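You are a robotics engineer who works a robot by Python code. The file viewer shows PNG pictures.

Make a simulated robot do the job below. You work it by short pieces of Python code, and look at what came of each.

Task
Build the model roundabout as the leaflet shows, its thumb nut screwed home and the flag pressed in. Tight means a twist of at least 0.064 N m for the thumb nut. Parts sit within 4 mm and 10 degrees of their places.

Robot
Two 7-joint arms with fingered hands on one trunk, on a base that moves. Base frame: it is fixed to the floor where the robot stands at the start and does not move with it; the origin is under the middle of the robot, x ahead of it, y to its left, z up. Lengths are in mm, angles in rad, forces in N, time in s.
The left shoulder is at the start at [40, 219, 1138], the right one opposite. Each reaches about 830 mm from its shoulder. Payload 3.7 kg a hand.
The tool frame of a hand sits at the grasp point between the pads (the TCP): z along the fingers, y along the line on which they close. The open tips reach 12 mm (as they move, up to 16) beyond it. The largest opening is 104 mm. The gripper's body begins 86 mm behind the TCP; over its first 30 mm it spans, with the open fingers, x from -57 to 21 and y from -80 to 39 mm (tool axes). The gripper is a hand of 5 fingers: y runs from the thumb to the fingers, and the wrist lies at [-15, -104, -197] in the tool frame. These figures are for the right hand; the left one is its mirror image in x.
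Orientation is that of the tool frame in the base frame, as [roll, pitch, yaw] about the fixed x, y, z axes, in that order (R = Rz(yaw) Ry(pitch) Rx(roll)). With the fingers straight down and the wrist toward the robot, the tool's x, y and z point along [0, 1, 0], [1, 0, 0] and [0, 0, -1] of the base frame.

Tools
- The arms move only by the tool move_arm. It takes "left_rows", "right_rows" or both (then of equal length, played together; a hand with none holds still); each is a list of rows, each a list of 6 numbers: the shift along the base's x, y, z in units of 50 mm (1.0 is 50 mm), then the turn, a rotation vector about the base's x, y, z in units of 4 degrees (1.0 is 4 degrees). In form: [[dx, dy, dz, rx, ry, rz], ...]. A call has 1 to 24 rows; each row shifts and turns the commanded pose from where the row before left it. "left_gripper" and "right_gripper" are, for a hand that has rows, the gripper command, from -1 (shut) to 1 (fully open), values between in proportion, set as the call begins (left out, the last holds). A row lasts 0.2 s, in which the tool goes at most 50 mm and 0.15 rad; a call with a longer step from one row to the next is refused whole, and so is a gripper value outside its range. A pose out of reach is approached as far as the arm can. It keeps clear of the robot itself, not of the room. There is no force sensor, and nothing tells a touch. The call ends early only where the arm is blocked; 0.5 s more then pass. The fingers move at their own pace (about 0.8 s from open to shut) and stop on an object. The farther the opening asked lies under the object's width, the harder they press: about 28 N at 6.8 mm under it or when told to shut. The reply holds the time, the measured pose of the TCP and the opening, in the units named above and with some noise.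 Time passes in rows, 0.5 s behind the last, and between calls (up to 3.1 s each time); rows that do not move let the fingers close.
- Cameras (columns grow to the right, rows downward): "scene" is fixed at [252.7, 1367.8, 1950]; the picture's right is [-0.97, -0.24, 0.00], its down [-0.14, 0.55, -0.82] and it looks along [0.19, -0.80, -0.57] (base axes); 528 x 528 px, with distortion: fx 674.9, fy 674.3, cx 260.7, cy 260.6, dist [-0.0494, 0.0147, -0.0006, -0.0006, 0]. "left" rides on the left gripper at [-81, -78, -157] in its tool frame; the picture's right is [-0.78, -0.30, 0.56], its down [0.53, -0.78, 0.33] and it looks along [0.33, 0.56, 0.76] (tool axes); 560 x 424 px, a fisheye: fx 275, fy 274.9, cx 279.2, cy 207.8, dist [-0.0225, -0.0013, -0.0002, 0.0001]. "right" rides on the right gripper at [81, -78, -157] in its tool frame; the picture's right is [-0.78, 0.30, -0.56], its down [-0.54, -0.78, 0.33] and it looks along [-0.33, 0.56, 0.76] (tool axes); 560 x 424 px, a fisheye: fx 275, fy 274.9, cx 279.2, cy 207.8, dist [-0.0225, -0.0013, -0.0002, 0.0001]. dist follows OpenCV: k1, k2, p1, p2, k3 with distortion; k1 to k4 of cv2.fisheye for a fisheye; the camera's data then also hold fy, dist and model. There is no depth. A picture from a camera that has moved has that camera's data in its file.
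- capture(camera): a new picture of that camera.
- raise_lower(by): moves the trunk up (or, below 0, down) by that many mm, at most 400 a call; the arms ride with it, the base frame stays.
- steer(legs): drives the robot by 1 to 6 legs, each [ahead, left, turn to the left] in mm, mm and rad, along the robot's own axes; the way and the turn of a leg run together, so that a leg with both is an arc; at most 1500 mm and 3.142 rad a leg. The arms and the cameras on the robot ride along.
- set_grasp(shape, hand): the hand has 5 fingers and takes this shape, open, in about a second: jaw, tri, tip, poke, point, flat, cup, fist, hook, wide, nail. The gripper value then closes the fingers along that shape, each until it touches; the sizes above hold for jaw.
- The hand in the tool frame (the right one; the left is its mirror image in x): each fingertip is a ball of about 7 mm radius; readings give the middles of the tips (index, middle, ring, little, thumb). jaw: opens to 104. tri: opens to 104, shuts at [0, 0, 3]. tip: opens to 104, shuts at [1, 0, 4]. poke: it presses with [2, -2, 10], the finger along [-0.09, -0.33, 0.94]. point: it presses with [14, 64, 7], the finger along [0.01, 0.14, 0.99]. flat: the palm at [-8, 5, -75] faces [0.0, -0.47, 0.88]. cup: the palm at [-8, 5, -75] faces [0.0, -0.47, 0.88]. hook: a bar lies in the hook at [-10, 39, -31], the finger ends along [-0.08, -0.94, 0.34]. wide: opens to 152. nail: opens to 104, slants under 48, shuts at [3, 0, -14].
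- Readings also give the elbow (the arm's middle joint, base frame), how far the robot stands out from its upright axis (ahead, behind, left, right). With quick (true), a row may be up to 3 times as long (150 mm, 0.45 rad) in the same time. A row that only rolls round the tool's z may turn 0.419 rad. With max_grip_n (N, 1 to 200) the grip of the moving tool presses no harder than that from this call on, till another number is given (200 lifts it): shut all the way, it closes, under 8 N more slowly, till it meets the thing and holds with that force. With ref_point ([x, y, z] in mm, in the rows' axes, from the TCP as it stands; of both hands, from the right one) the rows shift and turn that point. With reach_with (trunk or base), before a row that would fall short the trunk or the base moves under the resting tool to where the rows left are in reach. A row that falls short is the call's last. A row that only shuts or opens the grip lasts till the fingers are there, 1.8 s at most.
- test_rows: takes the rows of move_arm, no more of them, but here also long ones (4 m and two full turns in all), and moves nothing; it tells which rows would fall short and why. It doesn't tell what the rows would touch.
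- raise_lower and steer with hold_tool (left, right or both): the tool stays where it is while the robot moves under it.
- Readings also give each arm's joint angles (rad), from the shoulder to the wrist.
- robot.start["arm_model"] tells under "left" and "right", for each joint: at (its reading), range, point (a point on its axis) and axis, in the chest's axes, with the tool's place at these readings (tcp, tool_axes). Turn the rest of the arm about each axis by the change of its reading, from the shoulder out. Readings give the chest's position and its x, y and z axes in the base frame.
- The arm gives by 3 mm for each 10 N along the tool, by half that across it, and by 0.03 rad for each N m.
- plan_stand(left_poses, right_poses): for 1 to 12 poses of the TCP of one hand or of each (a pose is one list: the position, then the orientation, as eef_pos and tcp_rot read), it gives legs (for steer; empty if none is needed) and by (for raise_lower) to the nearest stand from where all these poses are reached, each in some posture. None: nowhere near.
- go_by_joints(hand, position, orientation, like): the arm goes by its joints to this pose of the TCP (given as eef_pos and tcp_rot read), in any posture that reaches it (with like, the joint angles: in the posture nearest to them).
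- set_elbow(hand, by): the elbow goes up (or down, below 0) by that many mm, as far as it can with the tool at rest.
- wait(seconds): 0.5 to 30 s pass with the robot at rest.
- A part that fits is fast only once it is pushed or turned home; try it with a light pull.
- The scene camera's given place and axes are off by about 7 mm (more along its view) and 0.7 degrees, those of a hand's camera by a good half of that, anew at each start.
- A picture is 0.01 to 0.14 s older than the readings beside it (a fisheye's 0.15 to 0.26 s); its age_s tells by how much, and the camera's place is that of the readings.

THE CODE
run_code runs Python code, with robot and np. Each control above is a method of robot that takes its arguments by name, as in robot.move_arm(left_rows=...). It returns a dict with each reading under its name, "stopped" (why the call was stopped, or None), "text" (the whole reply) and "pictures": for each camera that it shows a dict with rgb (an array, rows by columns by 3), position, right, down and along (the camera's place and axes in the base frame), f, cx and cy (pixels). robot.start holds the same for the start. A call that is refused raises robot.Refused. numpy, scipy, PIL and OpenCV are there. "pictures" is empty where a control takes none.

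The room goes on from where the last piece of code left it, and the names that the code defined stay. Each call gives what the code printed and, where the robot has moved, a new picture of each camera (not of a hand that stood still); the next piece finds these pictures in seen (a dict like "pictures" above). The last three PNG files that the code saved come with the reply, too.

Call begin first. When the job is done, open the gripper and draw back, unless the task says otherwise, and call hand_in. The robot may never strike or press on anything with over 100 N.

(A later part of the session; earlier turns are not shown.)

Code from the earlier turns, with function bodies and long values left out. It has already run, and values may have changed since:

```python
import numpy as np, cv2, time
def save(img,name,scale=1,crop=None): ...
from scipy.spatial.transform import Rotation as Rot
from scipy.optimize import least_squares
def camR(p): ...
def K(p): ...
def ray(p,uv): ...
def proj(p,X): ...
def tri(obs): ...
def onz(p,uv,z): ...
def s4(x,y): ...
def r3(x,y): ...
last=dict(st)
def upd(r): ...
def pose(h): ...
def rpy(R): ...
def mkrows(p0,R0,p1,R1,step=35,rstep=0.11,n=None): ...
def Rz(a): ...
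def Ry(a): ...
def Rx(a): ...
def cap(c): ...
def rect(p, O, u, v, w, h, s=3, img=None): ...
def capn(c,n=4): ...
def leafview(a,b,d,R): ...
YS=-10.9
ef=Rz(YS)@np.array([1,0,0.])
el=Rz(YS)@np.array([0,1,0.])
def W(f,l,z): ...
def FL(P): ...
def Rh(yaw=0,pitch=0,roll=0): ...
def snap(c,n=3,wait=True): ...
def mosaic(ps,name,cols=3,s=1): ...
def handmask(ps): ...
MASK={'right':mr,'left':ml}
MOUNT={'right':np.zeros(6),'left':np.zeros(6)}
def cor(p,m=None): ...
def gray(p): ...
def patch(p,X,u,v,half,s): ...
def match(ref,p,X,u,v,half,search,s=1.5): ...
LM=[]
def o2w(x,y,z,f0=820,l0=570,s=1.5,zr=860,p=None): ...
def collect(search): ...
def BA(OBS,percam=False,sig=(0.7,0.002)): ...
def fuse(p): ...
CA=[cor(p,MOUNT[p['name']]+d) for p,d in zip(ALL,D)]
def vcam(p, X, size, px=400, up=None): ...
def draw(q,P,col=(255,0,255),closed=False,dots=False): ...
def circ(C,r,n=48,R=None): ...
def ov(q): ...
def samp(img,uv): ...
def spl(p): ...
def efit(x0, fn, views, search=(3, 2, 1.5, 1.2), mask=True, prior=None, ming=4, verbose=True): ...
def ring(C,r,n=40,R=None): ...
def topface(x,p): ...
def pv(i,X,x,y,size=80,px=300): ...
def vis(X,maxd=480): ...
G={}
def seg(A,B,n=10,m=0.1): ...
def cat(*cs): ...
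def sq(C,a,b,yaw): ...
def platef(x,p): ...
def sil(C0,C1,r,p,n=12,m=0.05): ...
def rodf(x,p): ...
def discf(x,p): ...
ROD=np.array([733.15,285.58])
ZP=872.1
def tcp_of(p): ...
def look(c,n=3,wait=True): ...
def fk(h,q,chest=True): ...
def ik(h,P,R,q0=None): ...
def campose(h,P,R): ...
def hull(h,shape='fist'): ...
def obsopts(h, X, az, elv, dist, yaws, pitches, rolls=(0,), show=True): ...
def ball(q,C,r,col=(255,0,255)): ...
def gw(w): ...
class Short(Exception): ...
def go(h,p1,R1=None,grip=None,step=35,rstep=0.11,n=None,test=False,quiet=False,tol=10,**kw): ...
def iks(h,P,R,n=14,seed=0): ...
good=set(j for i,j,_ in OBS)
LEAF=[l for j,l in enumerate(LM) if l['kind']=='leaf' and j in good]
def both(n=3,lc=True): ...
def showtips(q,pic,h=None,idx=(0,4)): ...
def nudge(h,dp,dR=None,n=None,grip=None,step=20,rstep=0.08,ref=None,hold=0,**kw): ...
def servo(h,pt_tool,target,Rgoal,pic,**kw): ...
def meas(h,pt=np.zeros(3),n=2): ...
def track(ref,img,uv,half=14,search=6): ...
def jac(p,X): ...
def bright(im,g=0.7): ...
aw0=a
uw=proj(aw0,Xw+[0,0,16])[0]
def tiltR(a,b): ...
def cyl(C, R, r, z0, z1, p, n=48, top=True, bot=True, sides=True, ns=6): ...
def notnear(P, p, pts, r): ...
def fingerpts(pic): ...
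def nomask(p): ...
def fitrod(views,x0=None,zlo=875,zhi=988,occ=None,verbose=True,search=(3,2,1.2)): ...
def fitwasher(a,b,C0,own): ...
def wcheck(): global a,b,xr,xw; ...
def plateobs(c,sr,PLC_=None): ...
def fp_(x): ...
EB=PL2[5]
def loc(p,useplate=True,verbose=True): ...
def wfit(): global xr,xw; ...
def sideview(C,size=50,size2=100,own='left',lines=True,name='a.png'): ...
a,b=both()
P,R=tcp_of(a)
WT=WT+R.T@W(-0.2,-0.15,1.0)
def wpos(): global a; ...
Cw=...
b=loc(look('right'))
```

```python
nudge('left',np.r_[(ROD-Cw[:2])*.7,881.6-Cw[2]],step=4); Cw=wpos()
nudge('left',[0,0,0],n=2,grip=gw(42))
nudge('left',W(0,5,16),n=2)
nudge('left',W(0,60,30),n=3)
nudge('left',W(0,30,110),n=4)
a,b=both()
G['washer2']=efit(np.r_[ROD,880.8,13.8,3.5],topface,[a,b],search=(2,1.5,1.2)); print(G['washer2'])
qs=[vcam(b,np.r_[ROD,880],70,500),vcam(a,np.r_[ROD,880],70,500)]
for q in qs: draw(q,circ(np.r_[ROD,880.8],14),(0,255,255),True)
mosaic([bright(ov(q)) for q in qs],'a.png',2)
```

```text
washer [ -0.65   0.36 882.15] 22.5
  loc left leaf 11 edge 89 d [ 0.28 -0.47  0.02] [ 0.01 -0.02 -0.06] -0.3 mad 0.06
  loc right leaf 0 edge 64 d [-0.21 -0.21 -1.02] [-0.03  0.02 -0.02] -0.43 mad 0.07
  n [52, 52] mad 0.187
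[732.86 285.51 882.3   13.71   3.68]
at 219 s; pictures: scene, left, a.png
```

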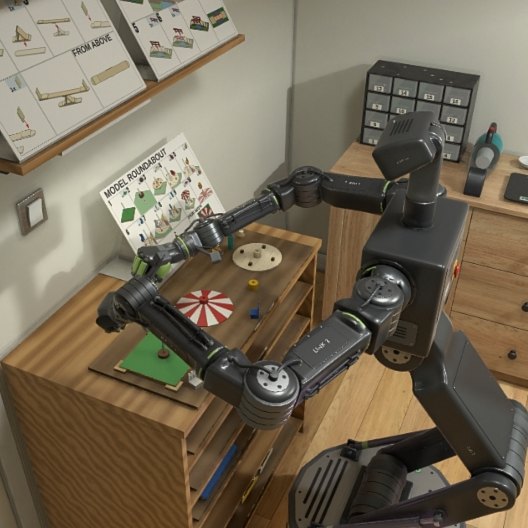

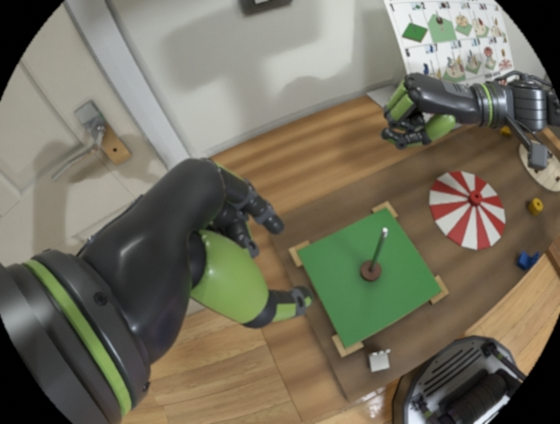

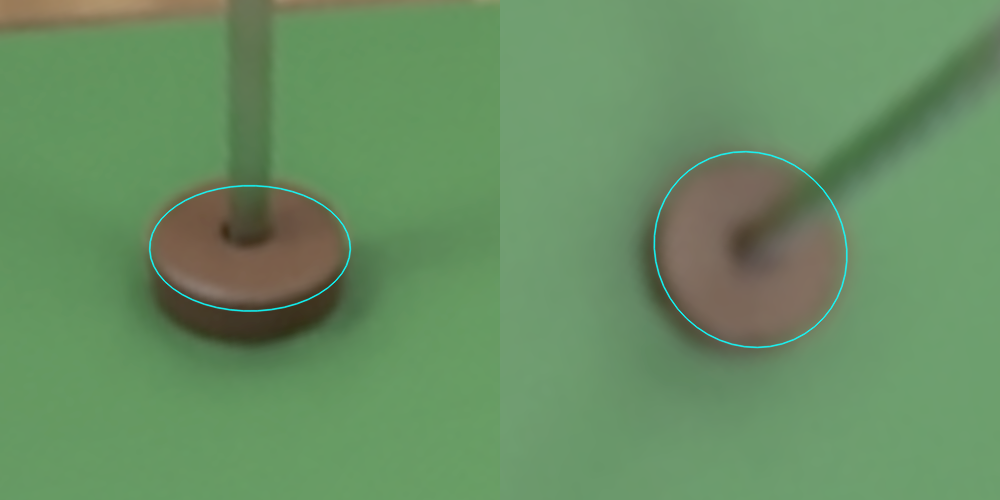

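```python
ZM=860.8
go('right',W(720,200,1020),Rh(40,-25,5))
print(last['right_joint angles'])
go('right',W(650,20,1020),Rh(10,0,15))
print(last['right_joint angles'])
upd(robot.set_grasp(shape='tip',hand='right'))
Xd=np.r_[G['disc'][:2],879.5]
Rd=Rh(5,0,25)
go('right',Xd+[0,0,60],Rd,grip=gw(38))
print(last['right_joint angles'],last['right_fingertips'])
b=loc(look('right'))
P,R=tcp_of(b); print(FL(P-Xd))
q=vcam(b,Xd,200,700,up=ef); draw(q,circ(G['disc'][:3],70),(0,255,255),True); draw(q,circ(np.r_[Xd[:2],885.8],10.1),(0,255,255),True); showtips(q,b)
save(ov(q),'a.png')
```

```text
right at [ 720.1  196.5 1021.6] err [-0.5 -3.4  1.6] rot err [-0.1 -0.1 -0. ] w 0.0
[1.904, 0.508, -1.958, 1.766, 0.846, -0.429, 1.213]
right at [ 649.8   19.6 1019.6] err [-0.3 -0.3 -0.4] rot err [ 0.2 -0.1 -0.4] w 0.0
[2.194, 0.885, -2.126, 2.012, 1.459, -0.789, 1.134]
right at [647.9 -56.9 937.6] err [ 1.6 -2.5 -1.9] rot err [-0.1  0.   0.1] w 37.3
[1.969, 1.169, -2.162, 1.993, 1.388, -0.565, 0.986] [[0.5, 27.3, 3.7], [-9.7, -3.6, -46.5], [-24.7, -7.1, -54.2], [-35.8, -8.0, -60.8], [-0.1, -29.2, 3.5]]
  loc right leaf 33 edge 0 d [ 0.04  0.32 -0.12] [ 0.04  0.   -0.  ] -0.36 mad 0.03
[ 2.58 -1.47 57.49]
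at 226 s; pictures: scene, right, a.png
```

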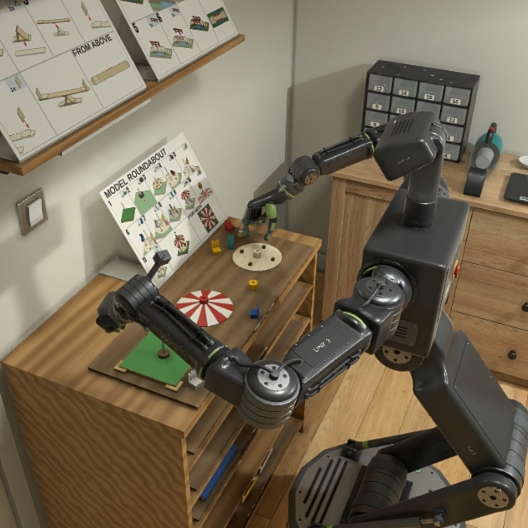

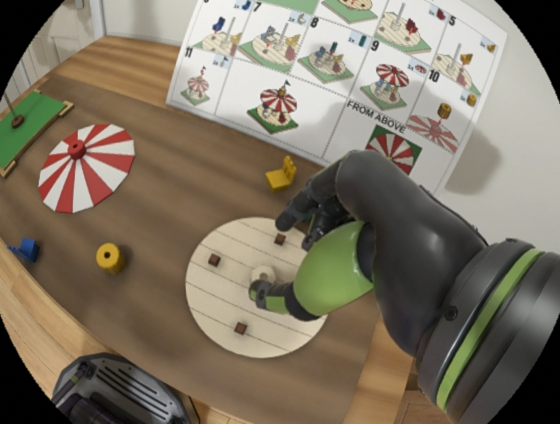

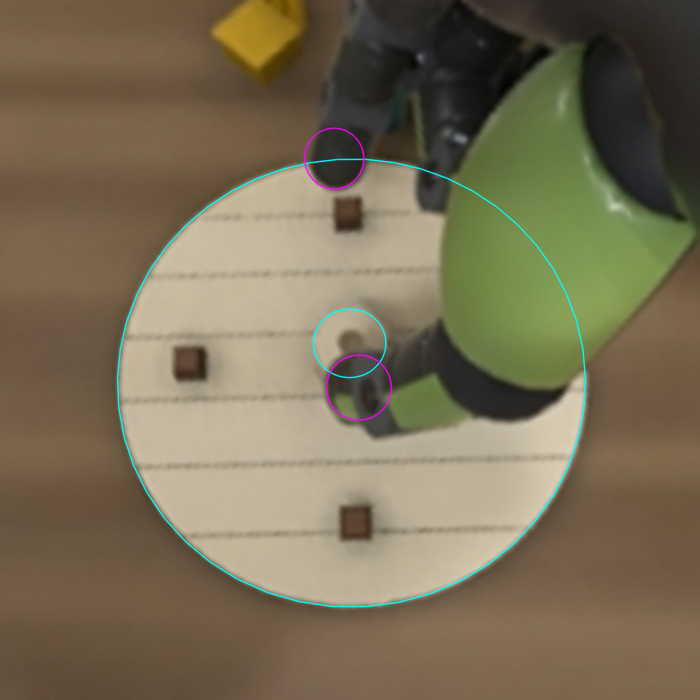

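```python
PINR=np.array([0.5,0.2,3.5])
def servo_to(h,pt,target,Rgoal,tol=0.6,it=4,step=12,verbose=True):
    for i in range(it):
        X,R,p=meas(h,pt); e=np.array(target)-X; er=np.degrees(Rot.from_matrix(Rgoal@R.T).magnitude())
        if verbose: print('  servo err',FL(e).round(2),round(er,2))
        if (np.linalg.norm(e[:2])<tol and abs(e[2])<1.5*tol and er<0.5) or i==it-1: return p
        P=X-R@pt; Rg=Rgoal if er>0.25 else R
        nudge(h,np.array(target)-Rg@pt-P,Rg@R.T,step=step)
servo_to('right',PINR,Xd+[0,0,22],Rd,tol=1.5,it=2)
b=servo_to('right',PINR,Xd,Rd,step=8)
nudge('right',[0,0,0],n=1,grip=-1,max_grip_n=12)
b=loc(look('right')); print(last['right_grip_width'],last['right_fingertips'])
q1=vcam(b,Xd,160,600,up=ef); draw(q1,circ(G['disc'][:3],70),(0,255,255),True); draw(q1,circ(np.r_[Xd[:2],885.8],10.1),(0,255,255),True)
nudge('right',[0,0,15],n=3)
b=loc(look('right')); print(last['right_grip_width'])
q2=vcam(b,Xd+[0,0,15],160,600,up=ef); draw(q2,circ(G['disc'][:3]+[0,0,15],70),(0,255,255),True); draw(q2,circ(np.r_[Xd[:2],885.8+15],10.1),(0,255,255),True)
mosaic([ov(q1),ov(q2)],'a.png',2)
```

```text
servo err [ -2.53  -0.56 -32.54] 0.16
  servo err [ 0.65 -0.18 -2.34] 0.15
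  servo err [  0.59  -0.19 -24.46] 0.15
  servo err [ 1.59 -1.5  -0.58] 0.17
  servo err [-1.09 -0.49 -0.83] 0.22
  servo err [ 0.06 -0.34  0.29] 0.14
  loc right leaf 14 edge 0 d [ 0.48 -0.54  0.64] [ 0.01 -0.03 -0.02] -0.36 mad 0.04
15.6 [[0.8, 14.3, 4.1], [-7.6, -4.0, -56.4], [-25.4, -5.9, -63.7], [-37.0, -6.4, -68.3], [0.3, -16.8, 3.1]]
  loc right leaf 20 edge 0 d [-0.16  0.16 -0.2 ] [-0.    0.01  0.01] -0.36 mad 0.03
15.6
at 236 s; pictures: scene, right, a.png
```

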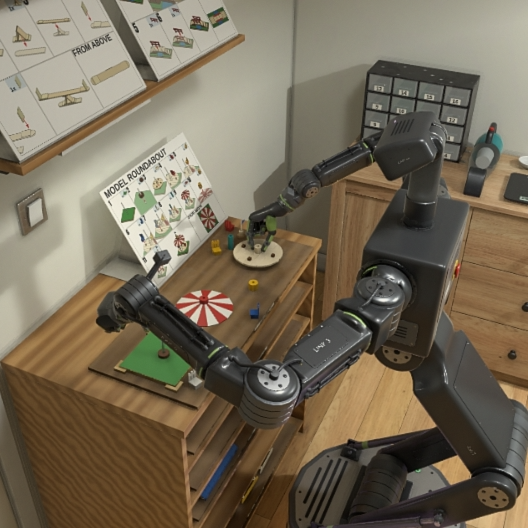

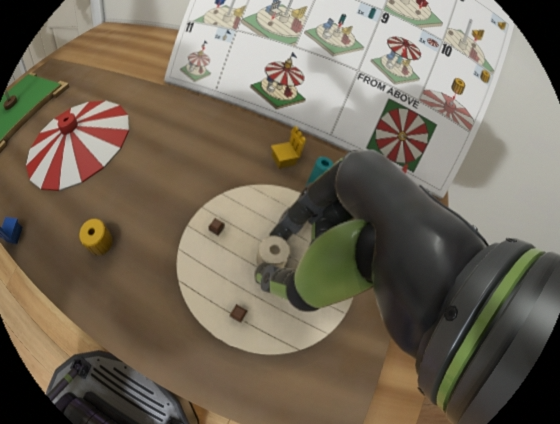

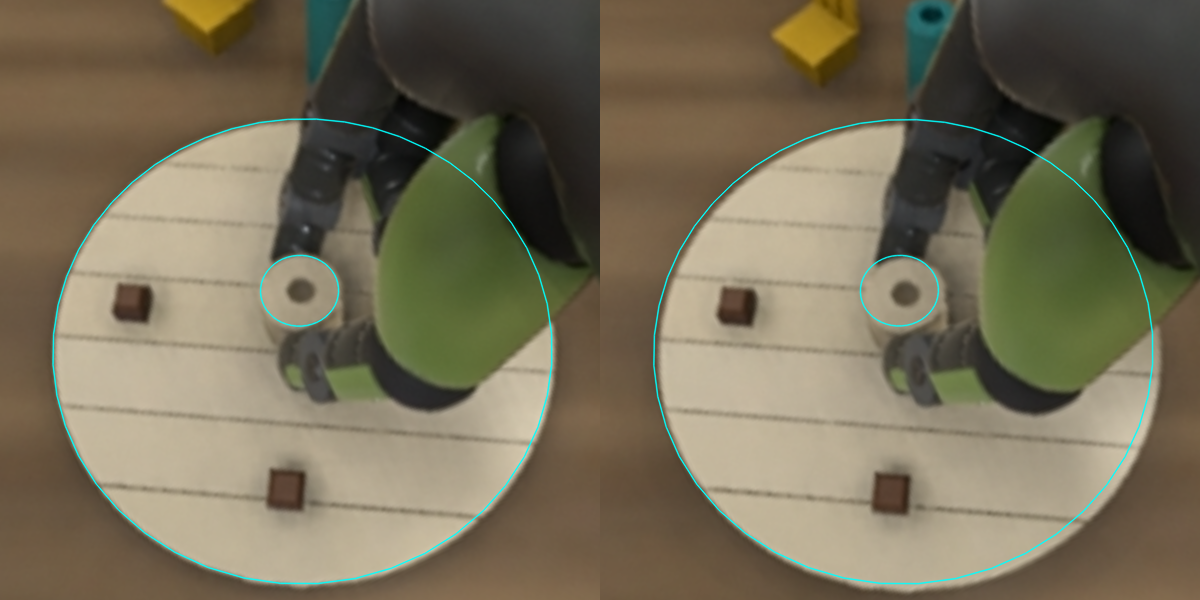

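```python
bd0=b
nudge('right',[0,0,70],n=5)
go('right',W(645,-30,1050),Rd,step=20)
go('left',W(680,560,1060),Rh(-20,-30,-5))
upd(robot.set_grasp(shape='fist',hand='left'))
X=np.r_[ROD,995]
o=obsopts('left',X,105,-8,200,(-40,-50,-60),(-50,-60,-70),(0,-15))
```

```text
right at [ 644.3  -28.4 1048.9] err [-0.4  1.7 -1.1] rot err [-0.1  0.1  0.1] w 15.6
left at [ 678.6  560.9 1060.8] err [-1.2  1.2  0.8] rot err [-0.4 -0.  -0. ] w 43.2
(-40, -50, -15) tcp [780. 523. 916.] px [430.  61.] free 59 zmin 874.0 dxy 129.0 jm 0.48 elbow [ 408.  566. 1000.]
(-40, -60, -15) tcp [784. 519. 949.] px [448.  99.] free 81 zmin 902.0 dxy 129.0 jm 0.44 elbow [ 416.  591. 1061.]
(-40, -70, -15) tcp [785. 519. 982.] px [467. 137.] free 83 zmin 905.0 dxy 129.0 jm 0.39 elbow [ 419.  585. 1055.]
(-50, -50, -15) tcp [762. 496. 916.] px [389.  81.] free 78 zmin 874.0 dxy 100.0 jm 0.31 elbow [ 430.  555. 1021.]
(-50, -60, 0) tcp [790. 530. 957.] px [445.  78.] free 71 zmin 918.0 dxy 138.0 jm 0.53 elbow [406. 562. 993.]
(-50, -60, -15) tcp [766. 491. 949.] px [408. 122.] free 117 zmin 902.0 dxy 99.0 jm 0.25 elbow [ 436.  548. 1023.]
(-50, -70, 0) tcp [790. 530. 987.] px [472. 117.] free 71 zmin 915.0 dxy 138.0 jm 0.49 elbow [ 409.  599. 1063.]
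(-50, -70, -15) tcp [766. 491. 982.] px [428. 162.] free 125 zmin 905.0 dxy 99.0 jm 0.19 elbow [ 442.  543. 1029.]
(-60, -50, 0) tcp [771. 504. 927.] px [380.  67.] free 64 zmin 894.0 dxy 106.0 jm 0.44 elbow [ 419.  564. 1014.]
(-60, -60, 0) tcp [773. 501. 957.] px [409. 106.] free 102 zmin 918.0 dxy 106.0 jm 0.39 elbow [ 424.  556. 1012.]
(-60, -70, 0) tcp [773. 501. 987.] px [436. 146.] free 114 zmin 915.0 dxy 107.0 jm 0.33 elbow [ 431.  548. 1014.]
at 242 s; pictures: scene, right, left
```

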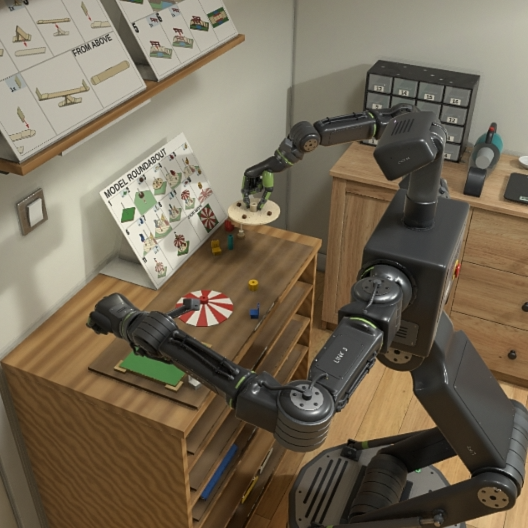

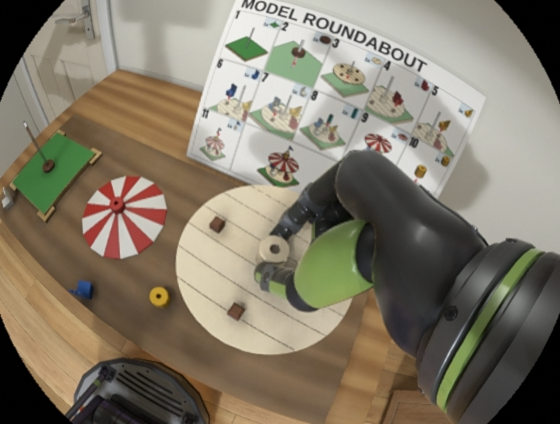

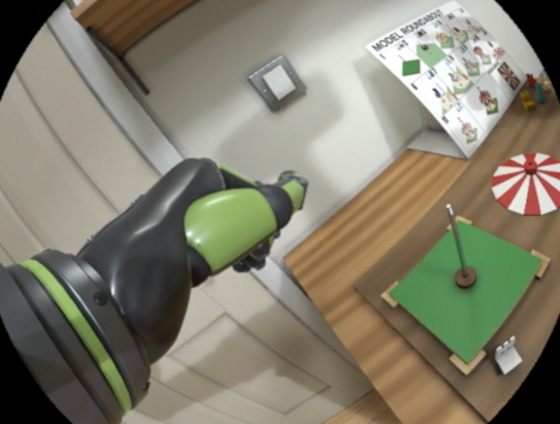

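```python
ud=proj(bd0,np.r_[Xd[:2],885.8+15]+W(0,-1.2,0))[0]
o=obsopts('left',X,105,-8,200,(-55,),(-62,),(0,))
go('left',W(740,560,1010),Rh(-45,-55,0))
go('left',o[0][3],o[0][4]); print(last['left_joint angles'],FL(last['left_elbow']))
b=look('right'); print('hub creep',track(bd0,b,ud,8,4),last['right_fingertips'][0],last['right_fingertips'][4])
for y in (0,10,20):
    for z in (1040,900):
        q,e,mg=ik('right',np.r_[ROD,z],Rh(y,0,25)); print(y,z,e.round(1),mg.round(2),q)
go('right',np.r_[ROD,1050],Rh(10,0,25),test=True)
```

```text
(-55, -62, 0) tcp [783. 515. 963.] px [433. 100.] free 93 zmin 923.0 dxy 122.0 jm 0.45 elbow [ 417.  593. 1066.]
left at [ 740.3  559.3 1010.1] err [ 0.2 -0.8  0.1] rot err [ 0.2 -0.2 -0.1] w 0.0
left at [782.7 517.  962.7] err [ 0.5  2.3 -0.1] rot err [-0.1 -0.1  0.1] w 0.0
[0.941, 0.707, -0.461, 0.517, 2.539, -1.4, -1.719] [ 407.15  576.39 1009.3 ]
hub creep [ 0.32 -0.27] [0.8, 14.3, 4.1] [0.3, -16.8, 3.1]
0 1040 0.0 0.16 [ 1.79 -0.24 -1.61  1.17  1.16 -1.13  1.72]
0 900 0.0 0.16 [ 1.42 -0.24 -1.62  1.17  0.77 -1.08  1.77]
10 1040 0.0 0.2 [ 1.79 -0.2  -1.62  1.16  1.26 -1.01  1.5 ]
10 900 0.0 0.2 [ 1.43 -0.2  -1.63  1.16  0.88 -0.94  1.57]
20 1040 0.0 0.22 [ 1.77 -0.18 -1.61  1.12  1.4  -0.91  1.23]
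20 900 0.0 0.22 [ 1.44 -0.18 -1.64  1.12  1.04 -0.82  1.3 ]
every row is in reach
right fingertips at the last pose, as now bent (base frame): [[747.0, 289.0, 1046.0], [730.0, 254.0, 1100.0], [728.0, 236.0, 1099.0], [727.0, 223.0, 1097.0], [717.0, 289.0, 1047.0]]
at 247 s; pictures: scene, left
```

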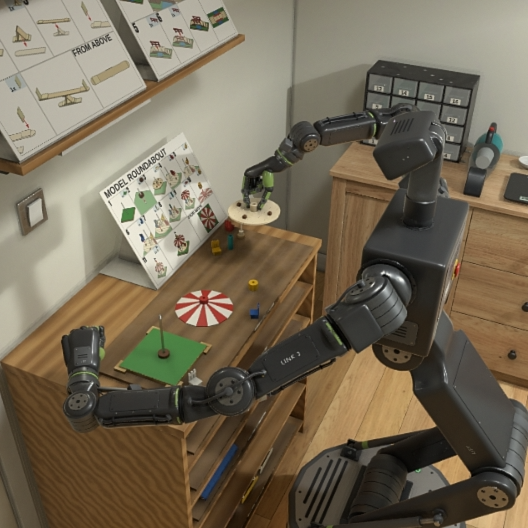

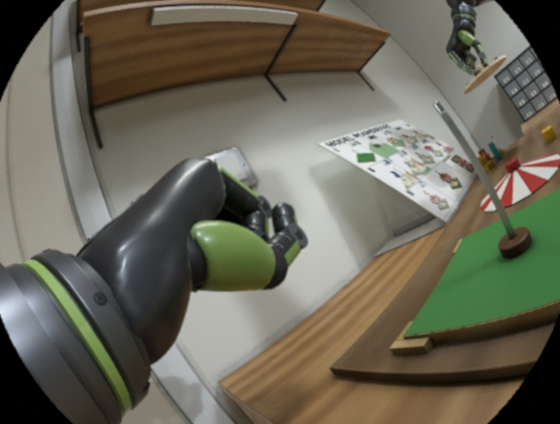

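```python
Rd2=Rh(13,0,25)
go('right',np.r_[ROD,1050]+W(0,-120,0),Rd2,step=25)
go('right',np.r_[ROD,1040],Rd2,step=20)
a,b=both()
P,R=tcp_of(b); C=P+R@PINR
print('hub creep',track(bd0,b,ud,8,4))
HD=25.0; TD=5.6
def discmodel(x,p,own,parts=True):
    # x: bottom centre xyz, tilts, yaw
    R=tiltR(x[3],x[4])@Rz(x[5]); C=x[:3]
    cs=[cyl(C,R,70,0,TD,p,96,sides=False)]
    v=p['position']-C
    if v@R[:,2]>30:
        P,T,E=ring(C+HD*R[:,2],3.5,24,R); cs.append((P,T,(E@v)<0))
        for k in range(4):
            c=sq([0,0,0],3.5,3.5,0)+[47,0,TD+8.0]; c=C+c@(R@Rz(90*k)).T
            for i in range(4):
                P,T=seg(c[i],c[(i+1)%4],4,.25); out=np.cross(T[0],R[:,2]); cs.append((P,T,np.full(4,out@(p['position']-P[0])<-10)))
    P,T,s=cat(*cs)
    return P,T,s
x0=np.r_[C-[0,0,18.7],0,0,YS]
qs=[vcam(a,x0[:3],170,700),vcam(b,x0[:3],170,700,up=ef)]
for q,p in zip(qs,(a,b)):
    P_,T,s=discmodel(x0,p,'right'); draw(q,P_[s],(0,255,255),dots=True); draw(q,[np.r_[ROD,ZP],np.r_[ROD,994]])
mosaic([ov(q) for q in qs],'a.png',2)
```

```text
right at [ 666.1  300.2 1051.7] err [0.3 1.1 1.7] rot err [ 0.1  0.1 -0.2] w 16.1
right at [ 662.8  416.5 1037.3] err [-3.5 -1.9 -2.7] rot err [-0.1 -0.2 -0.3] w 16.1
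  loc left leaf 0 edge 52 d [-1.05 -1.19  0.14] [ 0.01  0.01 -0.02] -0.49 mad 0.09
  loc right leaf 5 edge 34 d [ 0.26 -1.26 -1.46] [-0.02  0.01 -0.01] -0.51 mad 0.05
hub creep [ 0.97 -0.11]
at 252 s; pictures: scene, right, a.png
```

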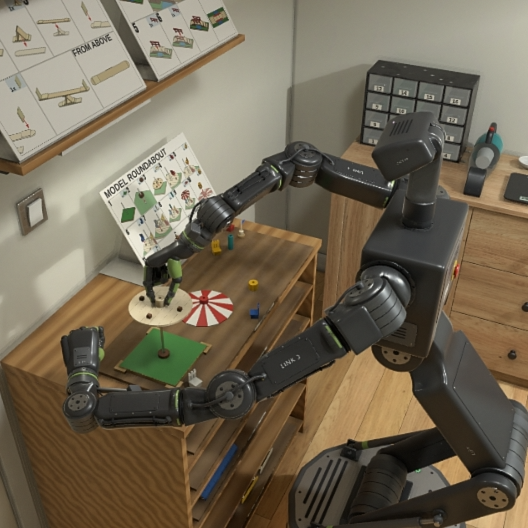

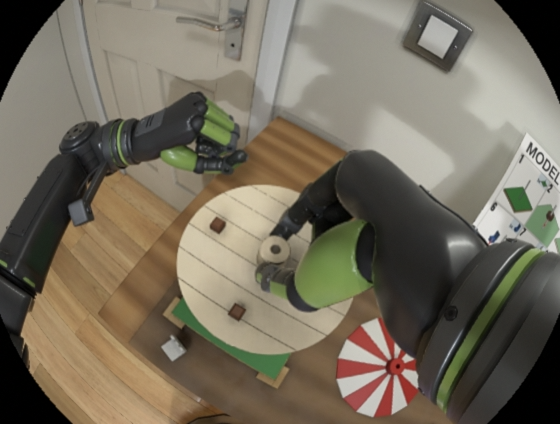

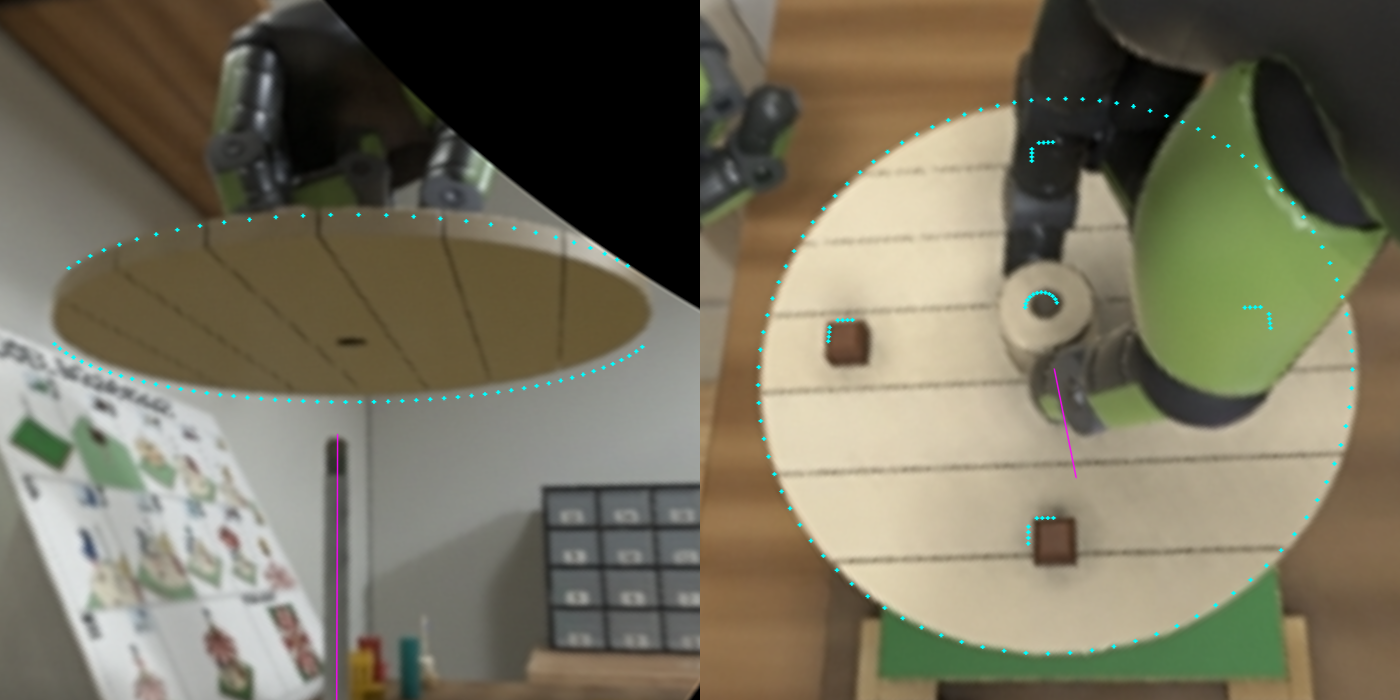

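```python
def discmodel(x,p):
    R=tiltR(x[3],x[4]); C=x[:3]; TD=x[5]; rr=x[6]
    v=p['position']-C; h=v@R[:,2]; rad=v-h*R[:,2]; D=np.linalg.norm(rad)
    Pb,Tb,E=ring(C,rr,96,R); Pt=Pb+TD*R[:,2]; fr=(E@rad)-rr
    if h>TD+5: cs=[(Pt,Tb,fr<-0.15*D-5),(Pb,Tb,fr>10)]
    else: cs=[(Pt,Tb,fr>0.2*D),(Pb,Tb,fr<-0.2*D)]
    P,T,E=ring(C+HD*R[:,2],x[7],24,R); cs.append((P,T,((E@v)<10)&(h>60)))
    P,T,E=ring(C,x[7],24,R); cs.append((P,T,np.full(24,h<-20)))
    return cat(*cs)
def dfit(x0,search=(4,3,2,1.2),show=True):
    bb=dict(b); mk=MASK['right'].copy(); cv2.circle(mk,(268,240),22,255,-1); bb['mask']=mk
    x=efit(x0,discmodel,[a,bb],search=search,prior=(9,9,9,9,9,.5,.15,.3))
    xr=fitrod([nomask(a)],zlo=900,zhi=min(990,x[2]-12),verbose=False)
    print('disc',FL(x[:3]-np.r_[ROD,0]),'tilt',x[3:5],x[5:],'rod seen by left',FL(np.r_[xr-ROD,0]))
    if show:
        qs=[vcam(a,x[:3],160,600),vcam(b,x[:3],160,600,up=ef),vcam(a,np.r_[ROD,994],40,600)]
        for q,p in zip(qs,(a,b,a)):
            P_,T,s=discmodel(x,p); draw(q,P_[s],(0,255,255),dots=True); draw(q,[np.r_[ROD,ZP],np.r_[ROD,994]])
        mosaic([ov(q) for q in qs],'a.png',3)
    return x
xd=dfit(np.r_[x0[:3]+[0,0,2],0,0,5.6,70,3.4])
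```

```text
n [97, 61] mad 0.121
disc [  -3.48   -1.47 1016.86] tilt [0.01 0.82] [ 4.99 69.56  3.33] rod seen by left [ 2.15 -7.43  0.  ]
at 252 s; pictures: a.png
```

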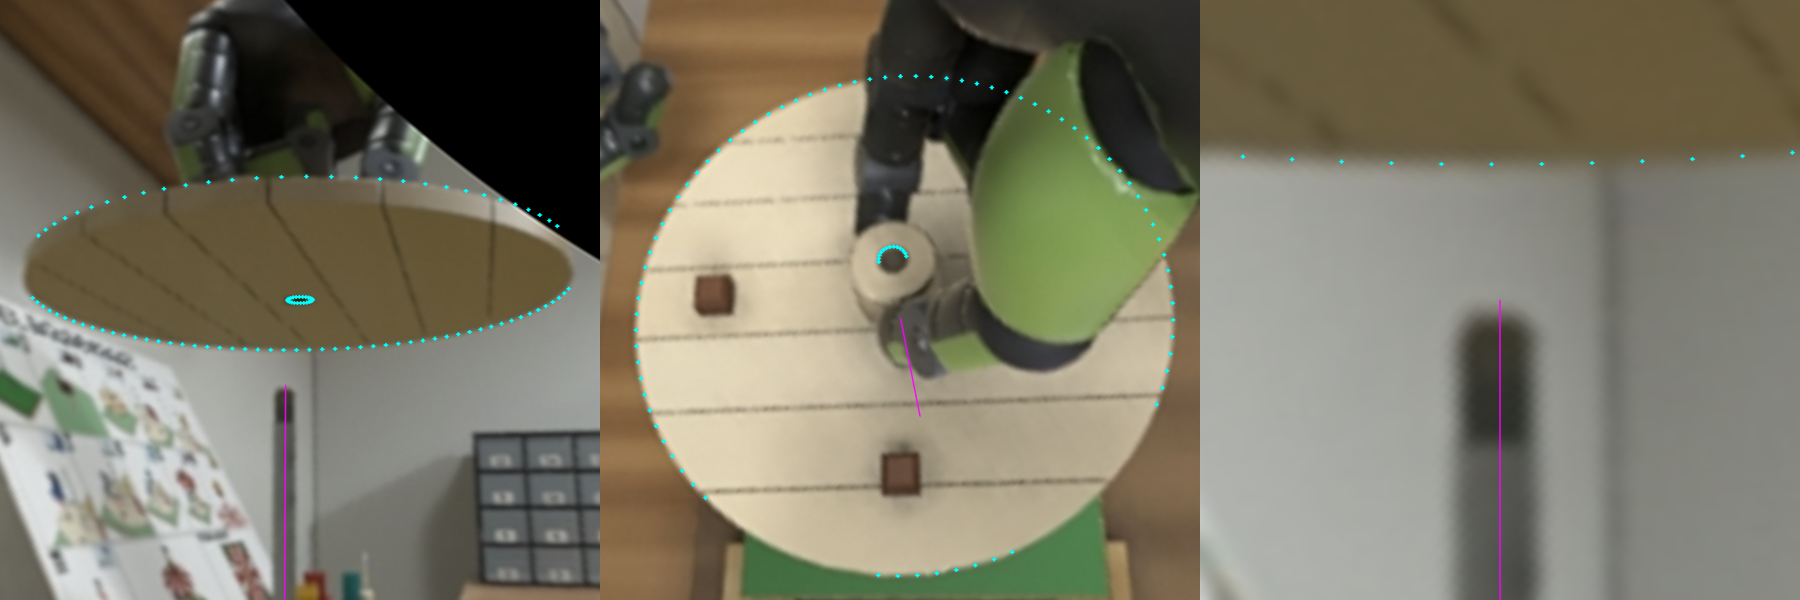

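```python
EXTRA=[l for j,l in enumerate(LM) if l['kind']!='leaf' and j in good]
USE={'roof':True,'plate':True}
OCC=[]   # list of (centre, radius) horizontal discs that hide things
def hidden(c,P):
    P=np.atleast_2d(P); s=np.zeros(len(P),bool)
    for C,r in OCC:
        t=(C[2]-c['position'][2])/(P[:,2]-c['position'][2]); Q=c['position']+(P-c['position'])*t[:,None]
        s|=(t>0)&(t<1.02)&(np.linalg.norm(Q[:,:2]-C[:2],axis=1)<r)
    return s
def loc(p,useplate=True,verbose=True):
    h=p['name']; raw=p.get('raw',p); d=np.r_[np.zeros(6),EB]
    for it,search in enumerate((4,2.5)):
        c=cor(raw,MOUNT[h]+d[:6]); Xs=[];U=[];wt=[]
        for lm in LEAF+[l for l in EXTRA if USE[l['kind']]]:
            nrm=np.cross(lm['u'],lm['v']); dd=c['position']-lm['X']; ci=abs(dd@nrm)/np.linalg.norm(dd)
            if np.linalg.norm(dd)/ci>(1000 if lm['kind']=='leaf' else 600): continue
            if lm['kind']!='leaf' and (ci<0.6 or hidden(c,lm['X']+np.array([[9,9,0],[-9,9,0],[9,-9,0],[-9,-9,0]])).any()): continue
            m_=match(CA[lm.get('ref',6)],c,lm['X'],lm['u'],lm['v'],lm['half'],search)
            if m_ and m_[1]>0.87: Xs.append(lm['X']); U.append(m_[0]); wt.append(0.7)
        Pe=np.zeros((0,3))
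        if useplate and np.linalg.norm(c['position']-G['plate'][:3])<450:
            P,sel,tg,n=plateobs(c,3 if it==0 else 2); sel&=~hidden(c,P); Pe=P[sel]; tg=tg[sel]; ne=n[sel]
        def f(d):
            c=cor(raw,MOUNT[h]+d[:6]); o=[(d-np.r_[np.zeros(6),EB])/np.r_[np.repeat((0.7,0.001),3),0.12]*0.3]
            if Xs: o.append(((proj(c,Xs)-U)*np.array(wt)[:,None]).ravel())
            if len(Pe): o.append((((proj(c,Pe)-tg)*ne).sum(1)+d[6])*0.35)
            return np.concatenate(o)
        so=least_squares(f,d,loss='soft_l1',f_scale=0.5,x_scale=np.r_[np.repeat((1,.002),3),1]); d=so.x
    if verbose: print('  loc',h,'lm',len(Xs),'edge',len(Pe),'d',(camR(raw)@d[:3]).round(2),np.degrees(camR(raw)@d[3:6]).round(2),d[6].round(2),'mad',np.median(abs(so.fun[7:])).round(2) if len(so.fun)>7 else None)
    return cor(raw,MOUNT[h]+d[:6])
OCC=[(xd[:3],75)]
a=loc(a); b=loc(b)
def dfit(x0,search=(3,2,1.2),show=True):
    bb=dict(b); mk=MASK['right'].copy(); cv2.circle(mk,(268,240),22,255,-1); bb['mask']=mk
    x=efit(x0,discmodel,[a,bb],search=search,prior=(9,9,9,9,9,.5,.15,.3))
    print('disc',FL(x[:3]-np.r_[ROD,0]),'tilt',x[3:5],x[5:])
    if show:
        qs=[vcam(a,x[:3],160,600),vcam(b,x[:3],160,600,up=ef),vcam(a,np.r_[ROD,min(994,x[2])],40,600)]
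        for q,p in zip(qs,(a,b,a)):
            P_,T,s=discmodel(x,p); draw(q,P_[s],(0,255,255),dots=True); draw(q,[np.r_[ROD,ZP],np.r_[ROD,993]])
        mosaic([ov(qs[0]),ov(qs[1]),bright(ov(qs[2]))],'a.png',3)
    return x
xd=dfit(xd,show=False)
P,R=tcp_of(b); DT=R.T@(xd[:3]-P)
dR=tiltR(xd[3],xd[4]).T
servo('right',DT,np.r_[ROD,999.5],dR@R,b,step=8)
def dlook():
    global a,b,xd,OCC
    a=look('left'); b=look('right',3,False); P,R=tcp_of(b); C=P+R@DT; OCC=[(C,75)]; a=loc(a); b=loc(b); P,R=tcp_of(b)
    xd=dfit(np.r_[P+R@DT,0,0,xd[5:]]); print('  in tool',R.T@(xd[:3]-P)-DT)
dlook()
```

```text
loc left lm 0 edge 52 d [-1.05 -1.19  0.12] [ 0.01  0.01 -0.02] -0.45 mad 0.06
  loc right lm 9 edge 23 d [ 0.25 -0.83 -1.34] [-0.    0.01 -0.05] -0.46 mad 0.06
  n [98, 62] mad 0.133
disc [  -3.45   -1.01 1016.75] tilt [-0.    0.77] [ 4.85 69.66  3.34]
  move [  3.32   0.39 -17.24] [-0.14 -0.76 -0.  ]
  loc left lm 0 edge 57 d [-1.07 -1.5   0.41] [ 0.01  0.01 -0.01] -0.47 mad 0.06
  loc right lm 7 edge 32 d [ 0.75 -0.18 -0.88] [ 0.   -0.03 -0.04] -0.49 mad 0.07
  n [101, 62] mad 0.11
disc [   0.74   -0.84 1000.68] tilt [0.25 0.37] [ 4.67 69.69  3.36]
  in tool [ 0.05 -0.06 -0.1 ]
at 255 s; pictures: scene, right, a.png
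```

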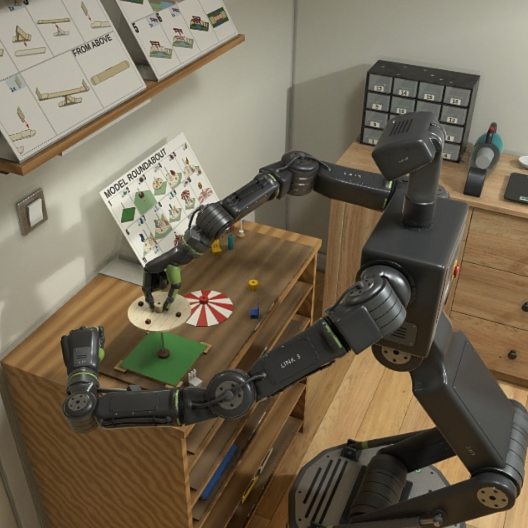

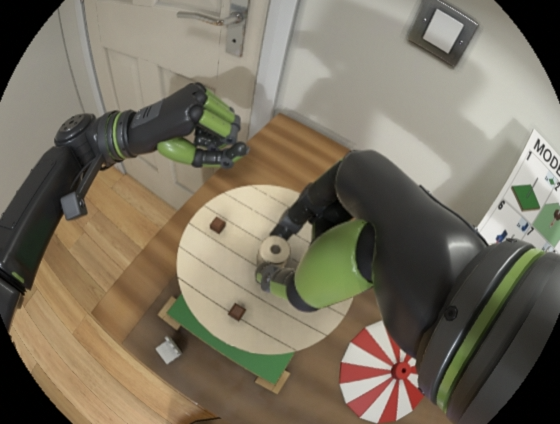

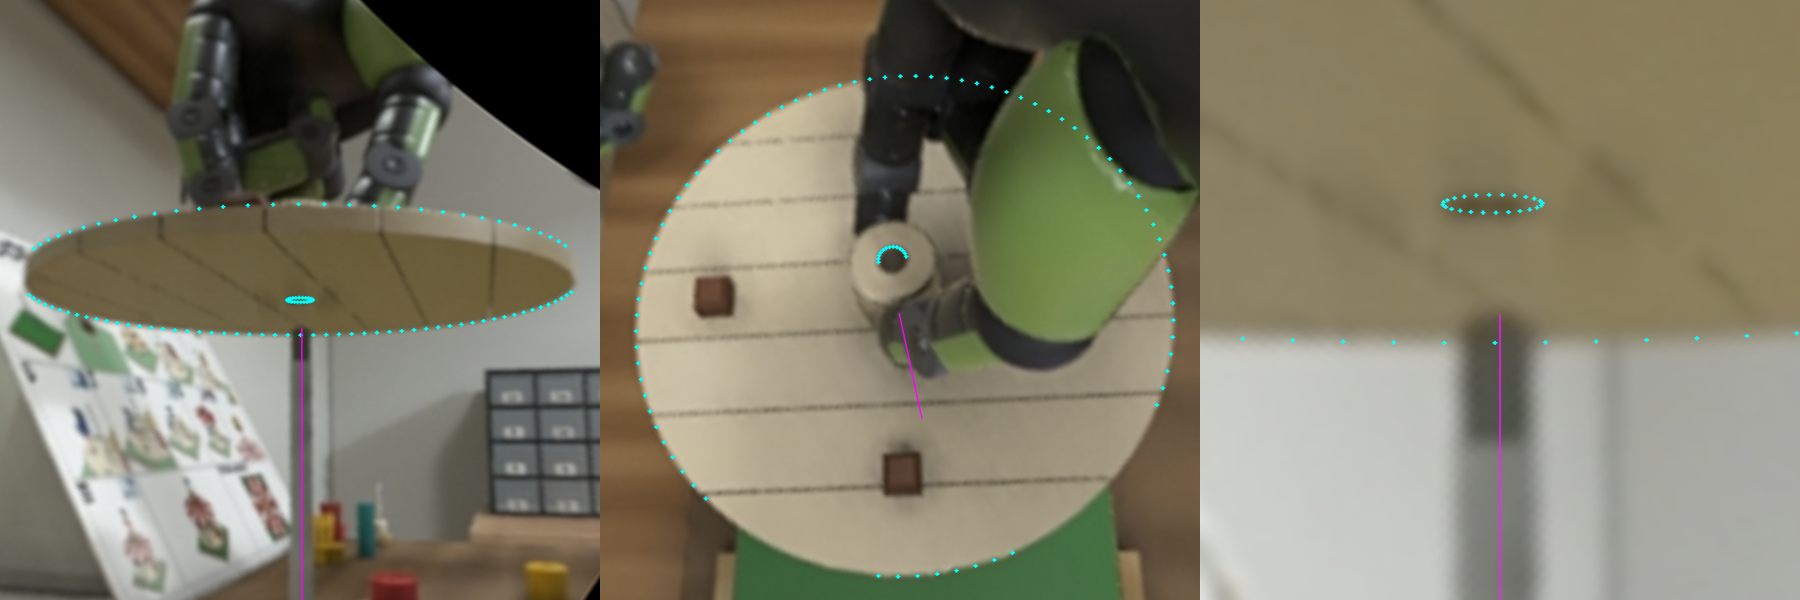

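```python
RT=ROD+0.2*ef[:2]
def dpos(verbose=True):
    global b,OCC
    b=look('right',2); P,R=tcp_of(b); OCC=[(P+R@DT,75)]; b=loc(b,verbose=False); P,R=tcp_of(b); C=P+R@DT
    if verbose: print('  disc',FL(C-np.r_[RT,0]))
    return C
C=dpos()
nudge('right',np.r_[RT-C[:2],995.3-C[2]],step=4)
for i in range(5):
    C=dpos(); e=np.r_[RT-C[:2],0]
    if np.linalg.norm(e)<0.45 or i==4: break
    nudge('right',e,n=1)
nudge('right',[0,0,990-C[2]],step=2)
dlook()
```

```text
disc [   0.38   -0.74 1000.35]
  disc [  0.22   0.28 995.91]
  loc left lm 0 edge 51 d [-0.86 -1.16  0.12] [ 0.02  0.01 -0.02] -0.46 mad 0.07
  loc right lm 9 edge 33 d [-0.   -0.92 -1.57] [-0.01  0.02 -0.01] -0.47 mad 0.05
  n [101, 62] mad 0.11
disc [  0.49   0.98 990.43] tilt [-0.73  0.42] [ 3.84 69.97  2.86]
  in tool [ 0.55  0.11 -0.41]
at 258 s; pictures: scene, right, a.png
```

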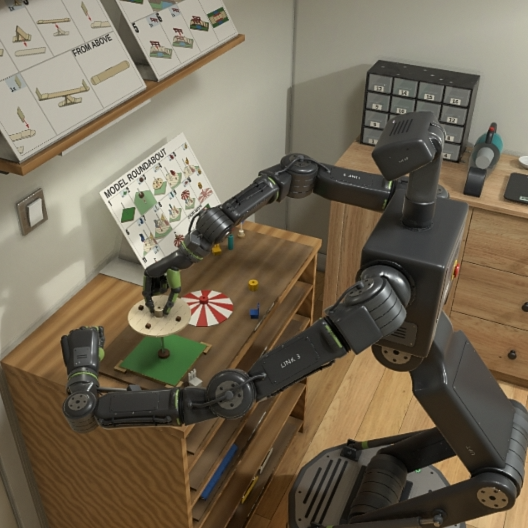

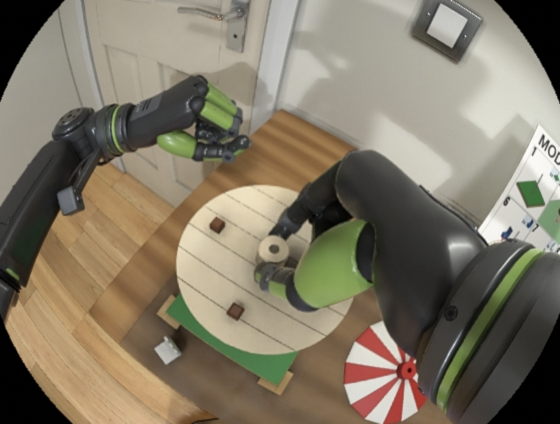

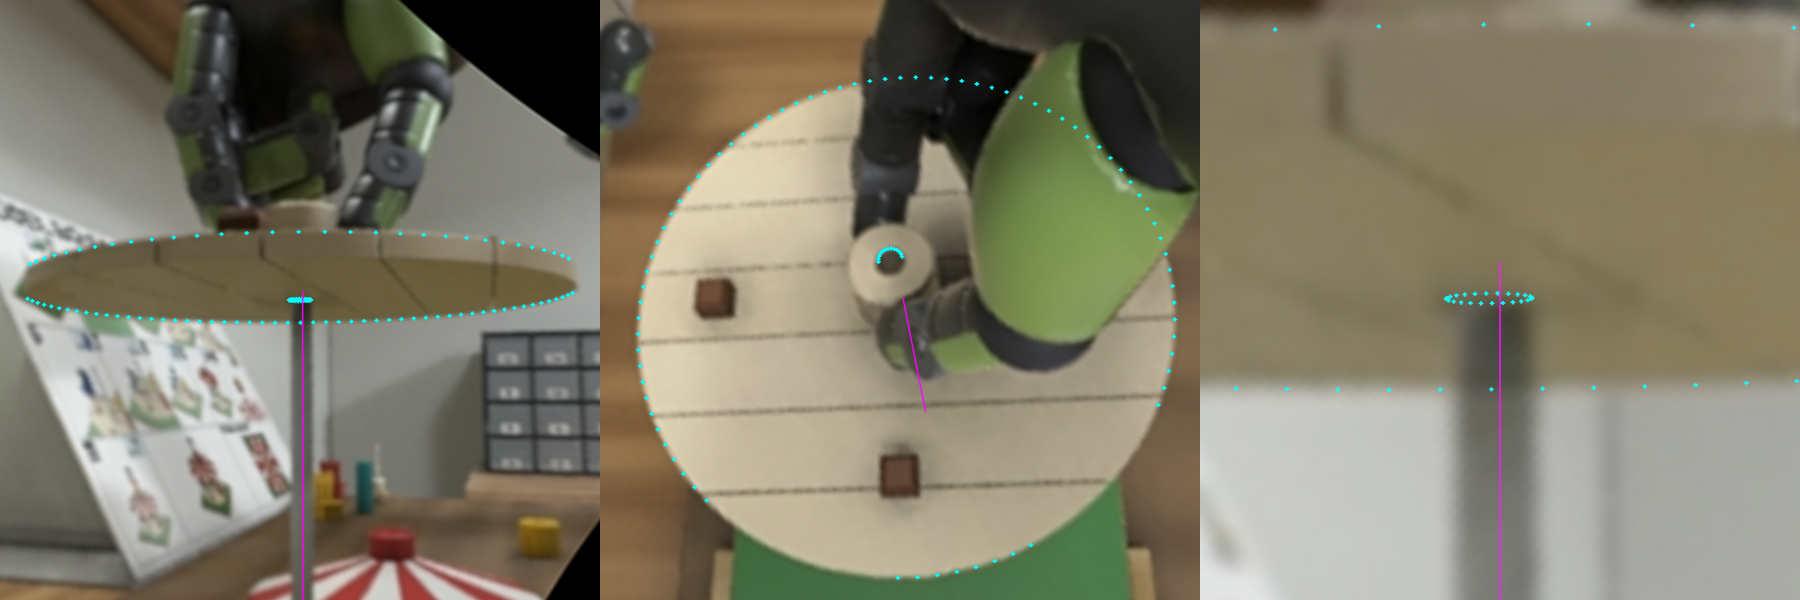

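```python
RT=ROD+0.2*ef[:2]+0.3*el[:2]
def dcheck():
    bb=dict(b); mk=MASK['right'].copy(); cv2.circle(mk,(268,240),22,255,-1); bb['mask']=mk
    P,R=tcp_of(b); x=efit(np.r_[P+R@DT,0,0,5,69.7,3.3],discmodel,[bb],search=(3,2,1.2),prior=(9,9,9,9,9,.01,.01,.1),verbose=False)
    d=x[:3]-(P+R@DT); print('     slip',FL(d),'tilt',x[3:5]); return d
C=dpos(); dcheck()
for zt in (984,975,962,945,925,905,890):
    e=np.r_[RT-C[:2],zt-C[2]]; e[:2]=np.clip(e[:2]*0.8,-1.0,1.0)
    nudge('right',e,step=3 if zt>970 else 4); C=dpos(); d=dcheck()
    if np.linalg.norm(C[:2]-RT)>2.5 or abs(C[2]-zt)>3 or abs(d[2])>2.5: print('off'); break
a=loc(look('left'))
mosaic([vcam(a,np.r_[ROD,C[2]+20],170,600),vcam(b,C,170,600,up=ef)],'a.png',2)
```

```text
disc [  0.38   1.04 989.6 ]
     slip [-0.26 -0.53  0.09] tilt [-3.11 -0.03]
  disc [  0.9    0.14 984.37]
     slip [-0.48  0.04  0.14] tilt [-1.33  0.46]
  disc [  0.9   -0.08 974.95]
     slip [-0.45  0.13  0.1 ] tilt [-1.38 -0.01]
  disc [ -0.19  -0.36 962.16]
     slip [-0.2   0.39  0.27] tilt [-0.08  0.32]
  disc [ -0.09  -0.35 946.71]
     slip [-0.47  0.24  0.3 ] tilt [-0.78  0.94]
  disc [  0.11   0.45 923.43]
     slip [-0.26 -0.1   0.21] tilt [-0.24  0.78]
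  disc [  0.09   0.23 903.31]
     slip [-0.37  0.16  0.28] tilt [-0.63  0.75]
  disc [ -0.47   0.22 891.37]
     slip [-0.08 -0.33 -0.06] tilt [-0.29  0.88]
  loc left lm 0 edge 18 d [-1.21 -1.07  0.24] [-0.01  0.02 -0.01] -0.41 mad 0.1
at 271 s; pictures: scene, right, a.png
```

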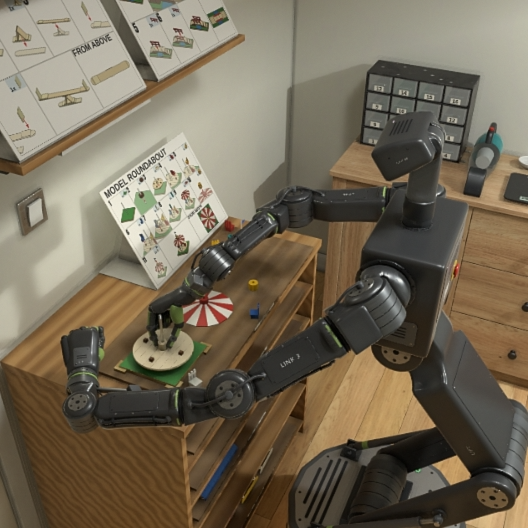

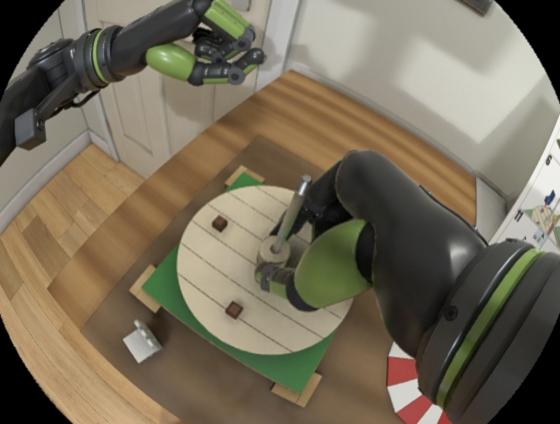

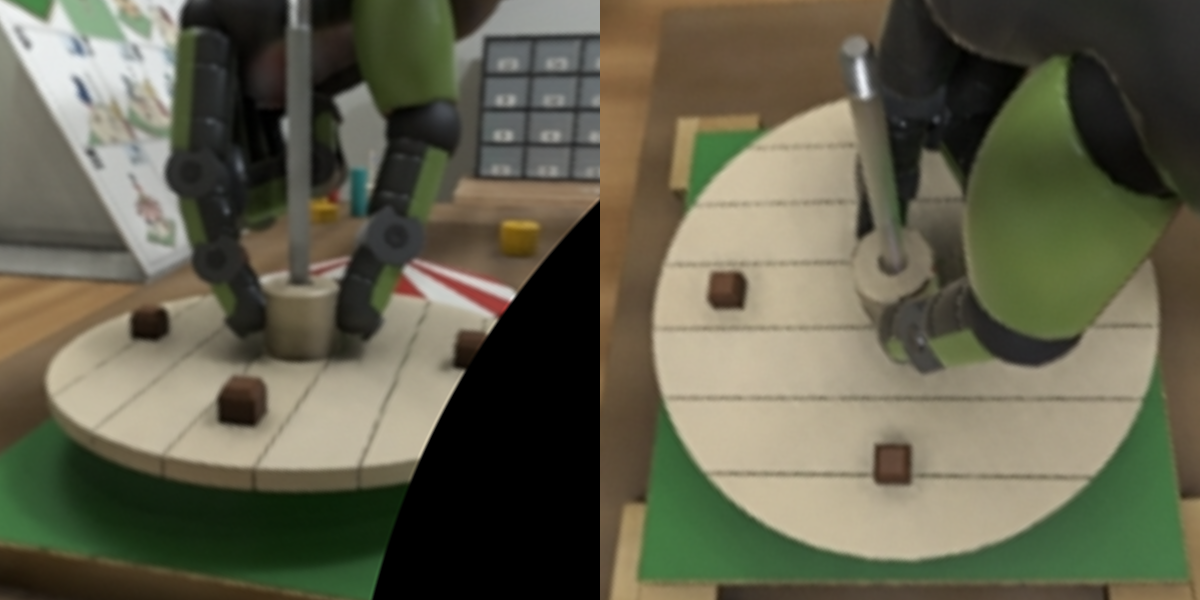

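```python
nudge('right',np.r_[(RT-C[:2])*.7,882.0-C[2]],step=3); C=dpos(); d=dcheck()
nudge('right',[0,0,0],n=2,grip=gw(38))
nudge('right',W(0,-5,22),n=2)
nudge('right',W(0,-60,40),n=3)
nudge('right',W(0,-40,90),n=4)
DC=np.r_[ROD,882.3]; OCC=[(DC+[0,0,5],73)]
a,b=both()
xd=efit(np.r_[DC,0,0,5,69.7,3.3],discmodel,[a,b],search=(3,2,1.2),prior=(9,9,9,9,9,.5,.15,.01)); print(FL(xd[:3]-np.r_[ROD,0]),xd[3:])
mosaic([vcam(a,DC,170,600),vcam(b,DC,170,600,up=ef)],'a.png',2)
```

```text
disc [  0.32  -0.23 882.69]
     slip [-0.1  -0.1   0.24] tilt [0.12 0.45]
  loc left lm 0 edge 21 d [-1.23 -1.07  0.12] [-0.01  0.02 -0.01] -0.41 mad 0.07
  loc right lm 27 edge 71 d [ 0.17 -0.81 -2.14] [-0.05  0.04 -0.01] -0.38 mad 0.09
  n [66, 99] mad 0.104
[ -0.43   0.26 883.43] [-0.25 -0.02  4.92 69.48  3.3 ]
at 278 s; pictures: scene, right, a.png
```

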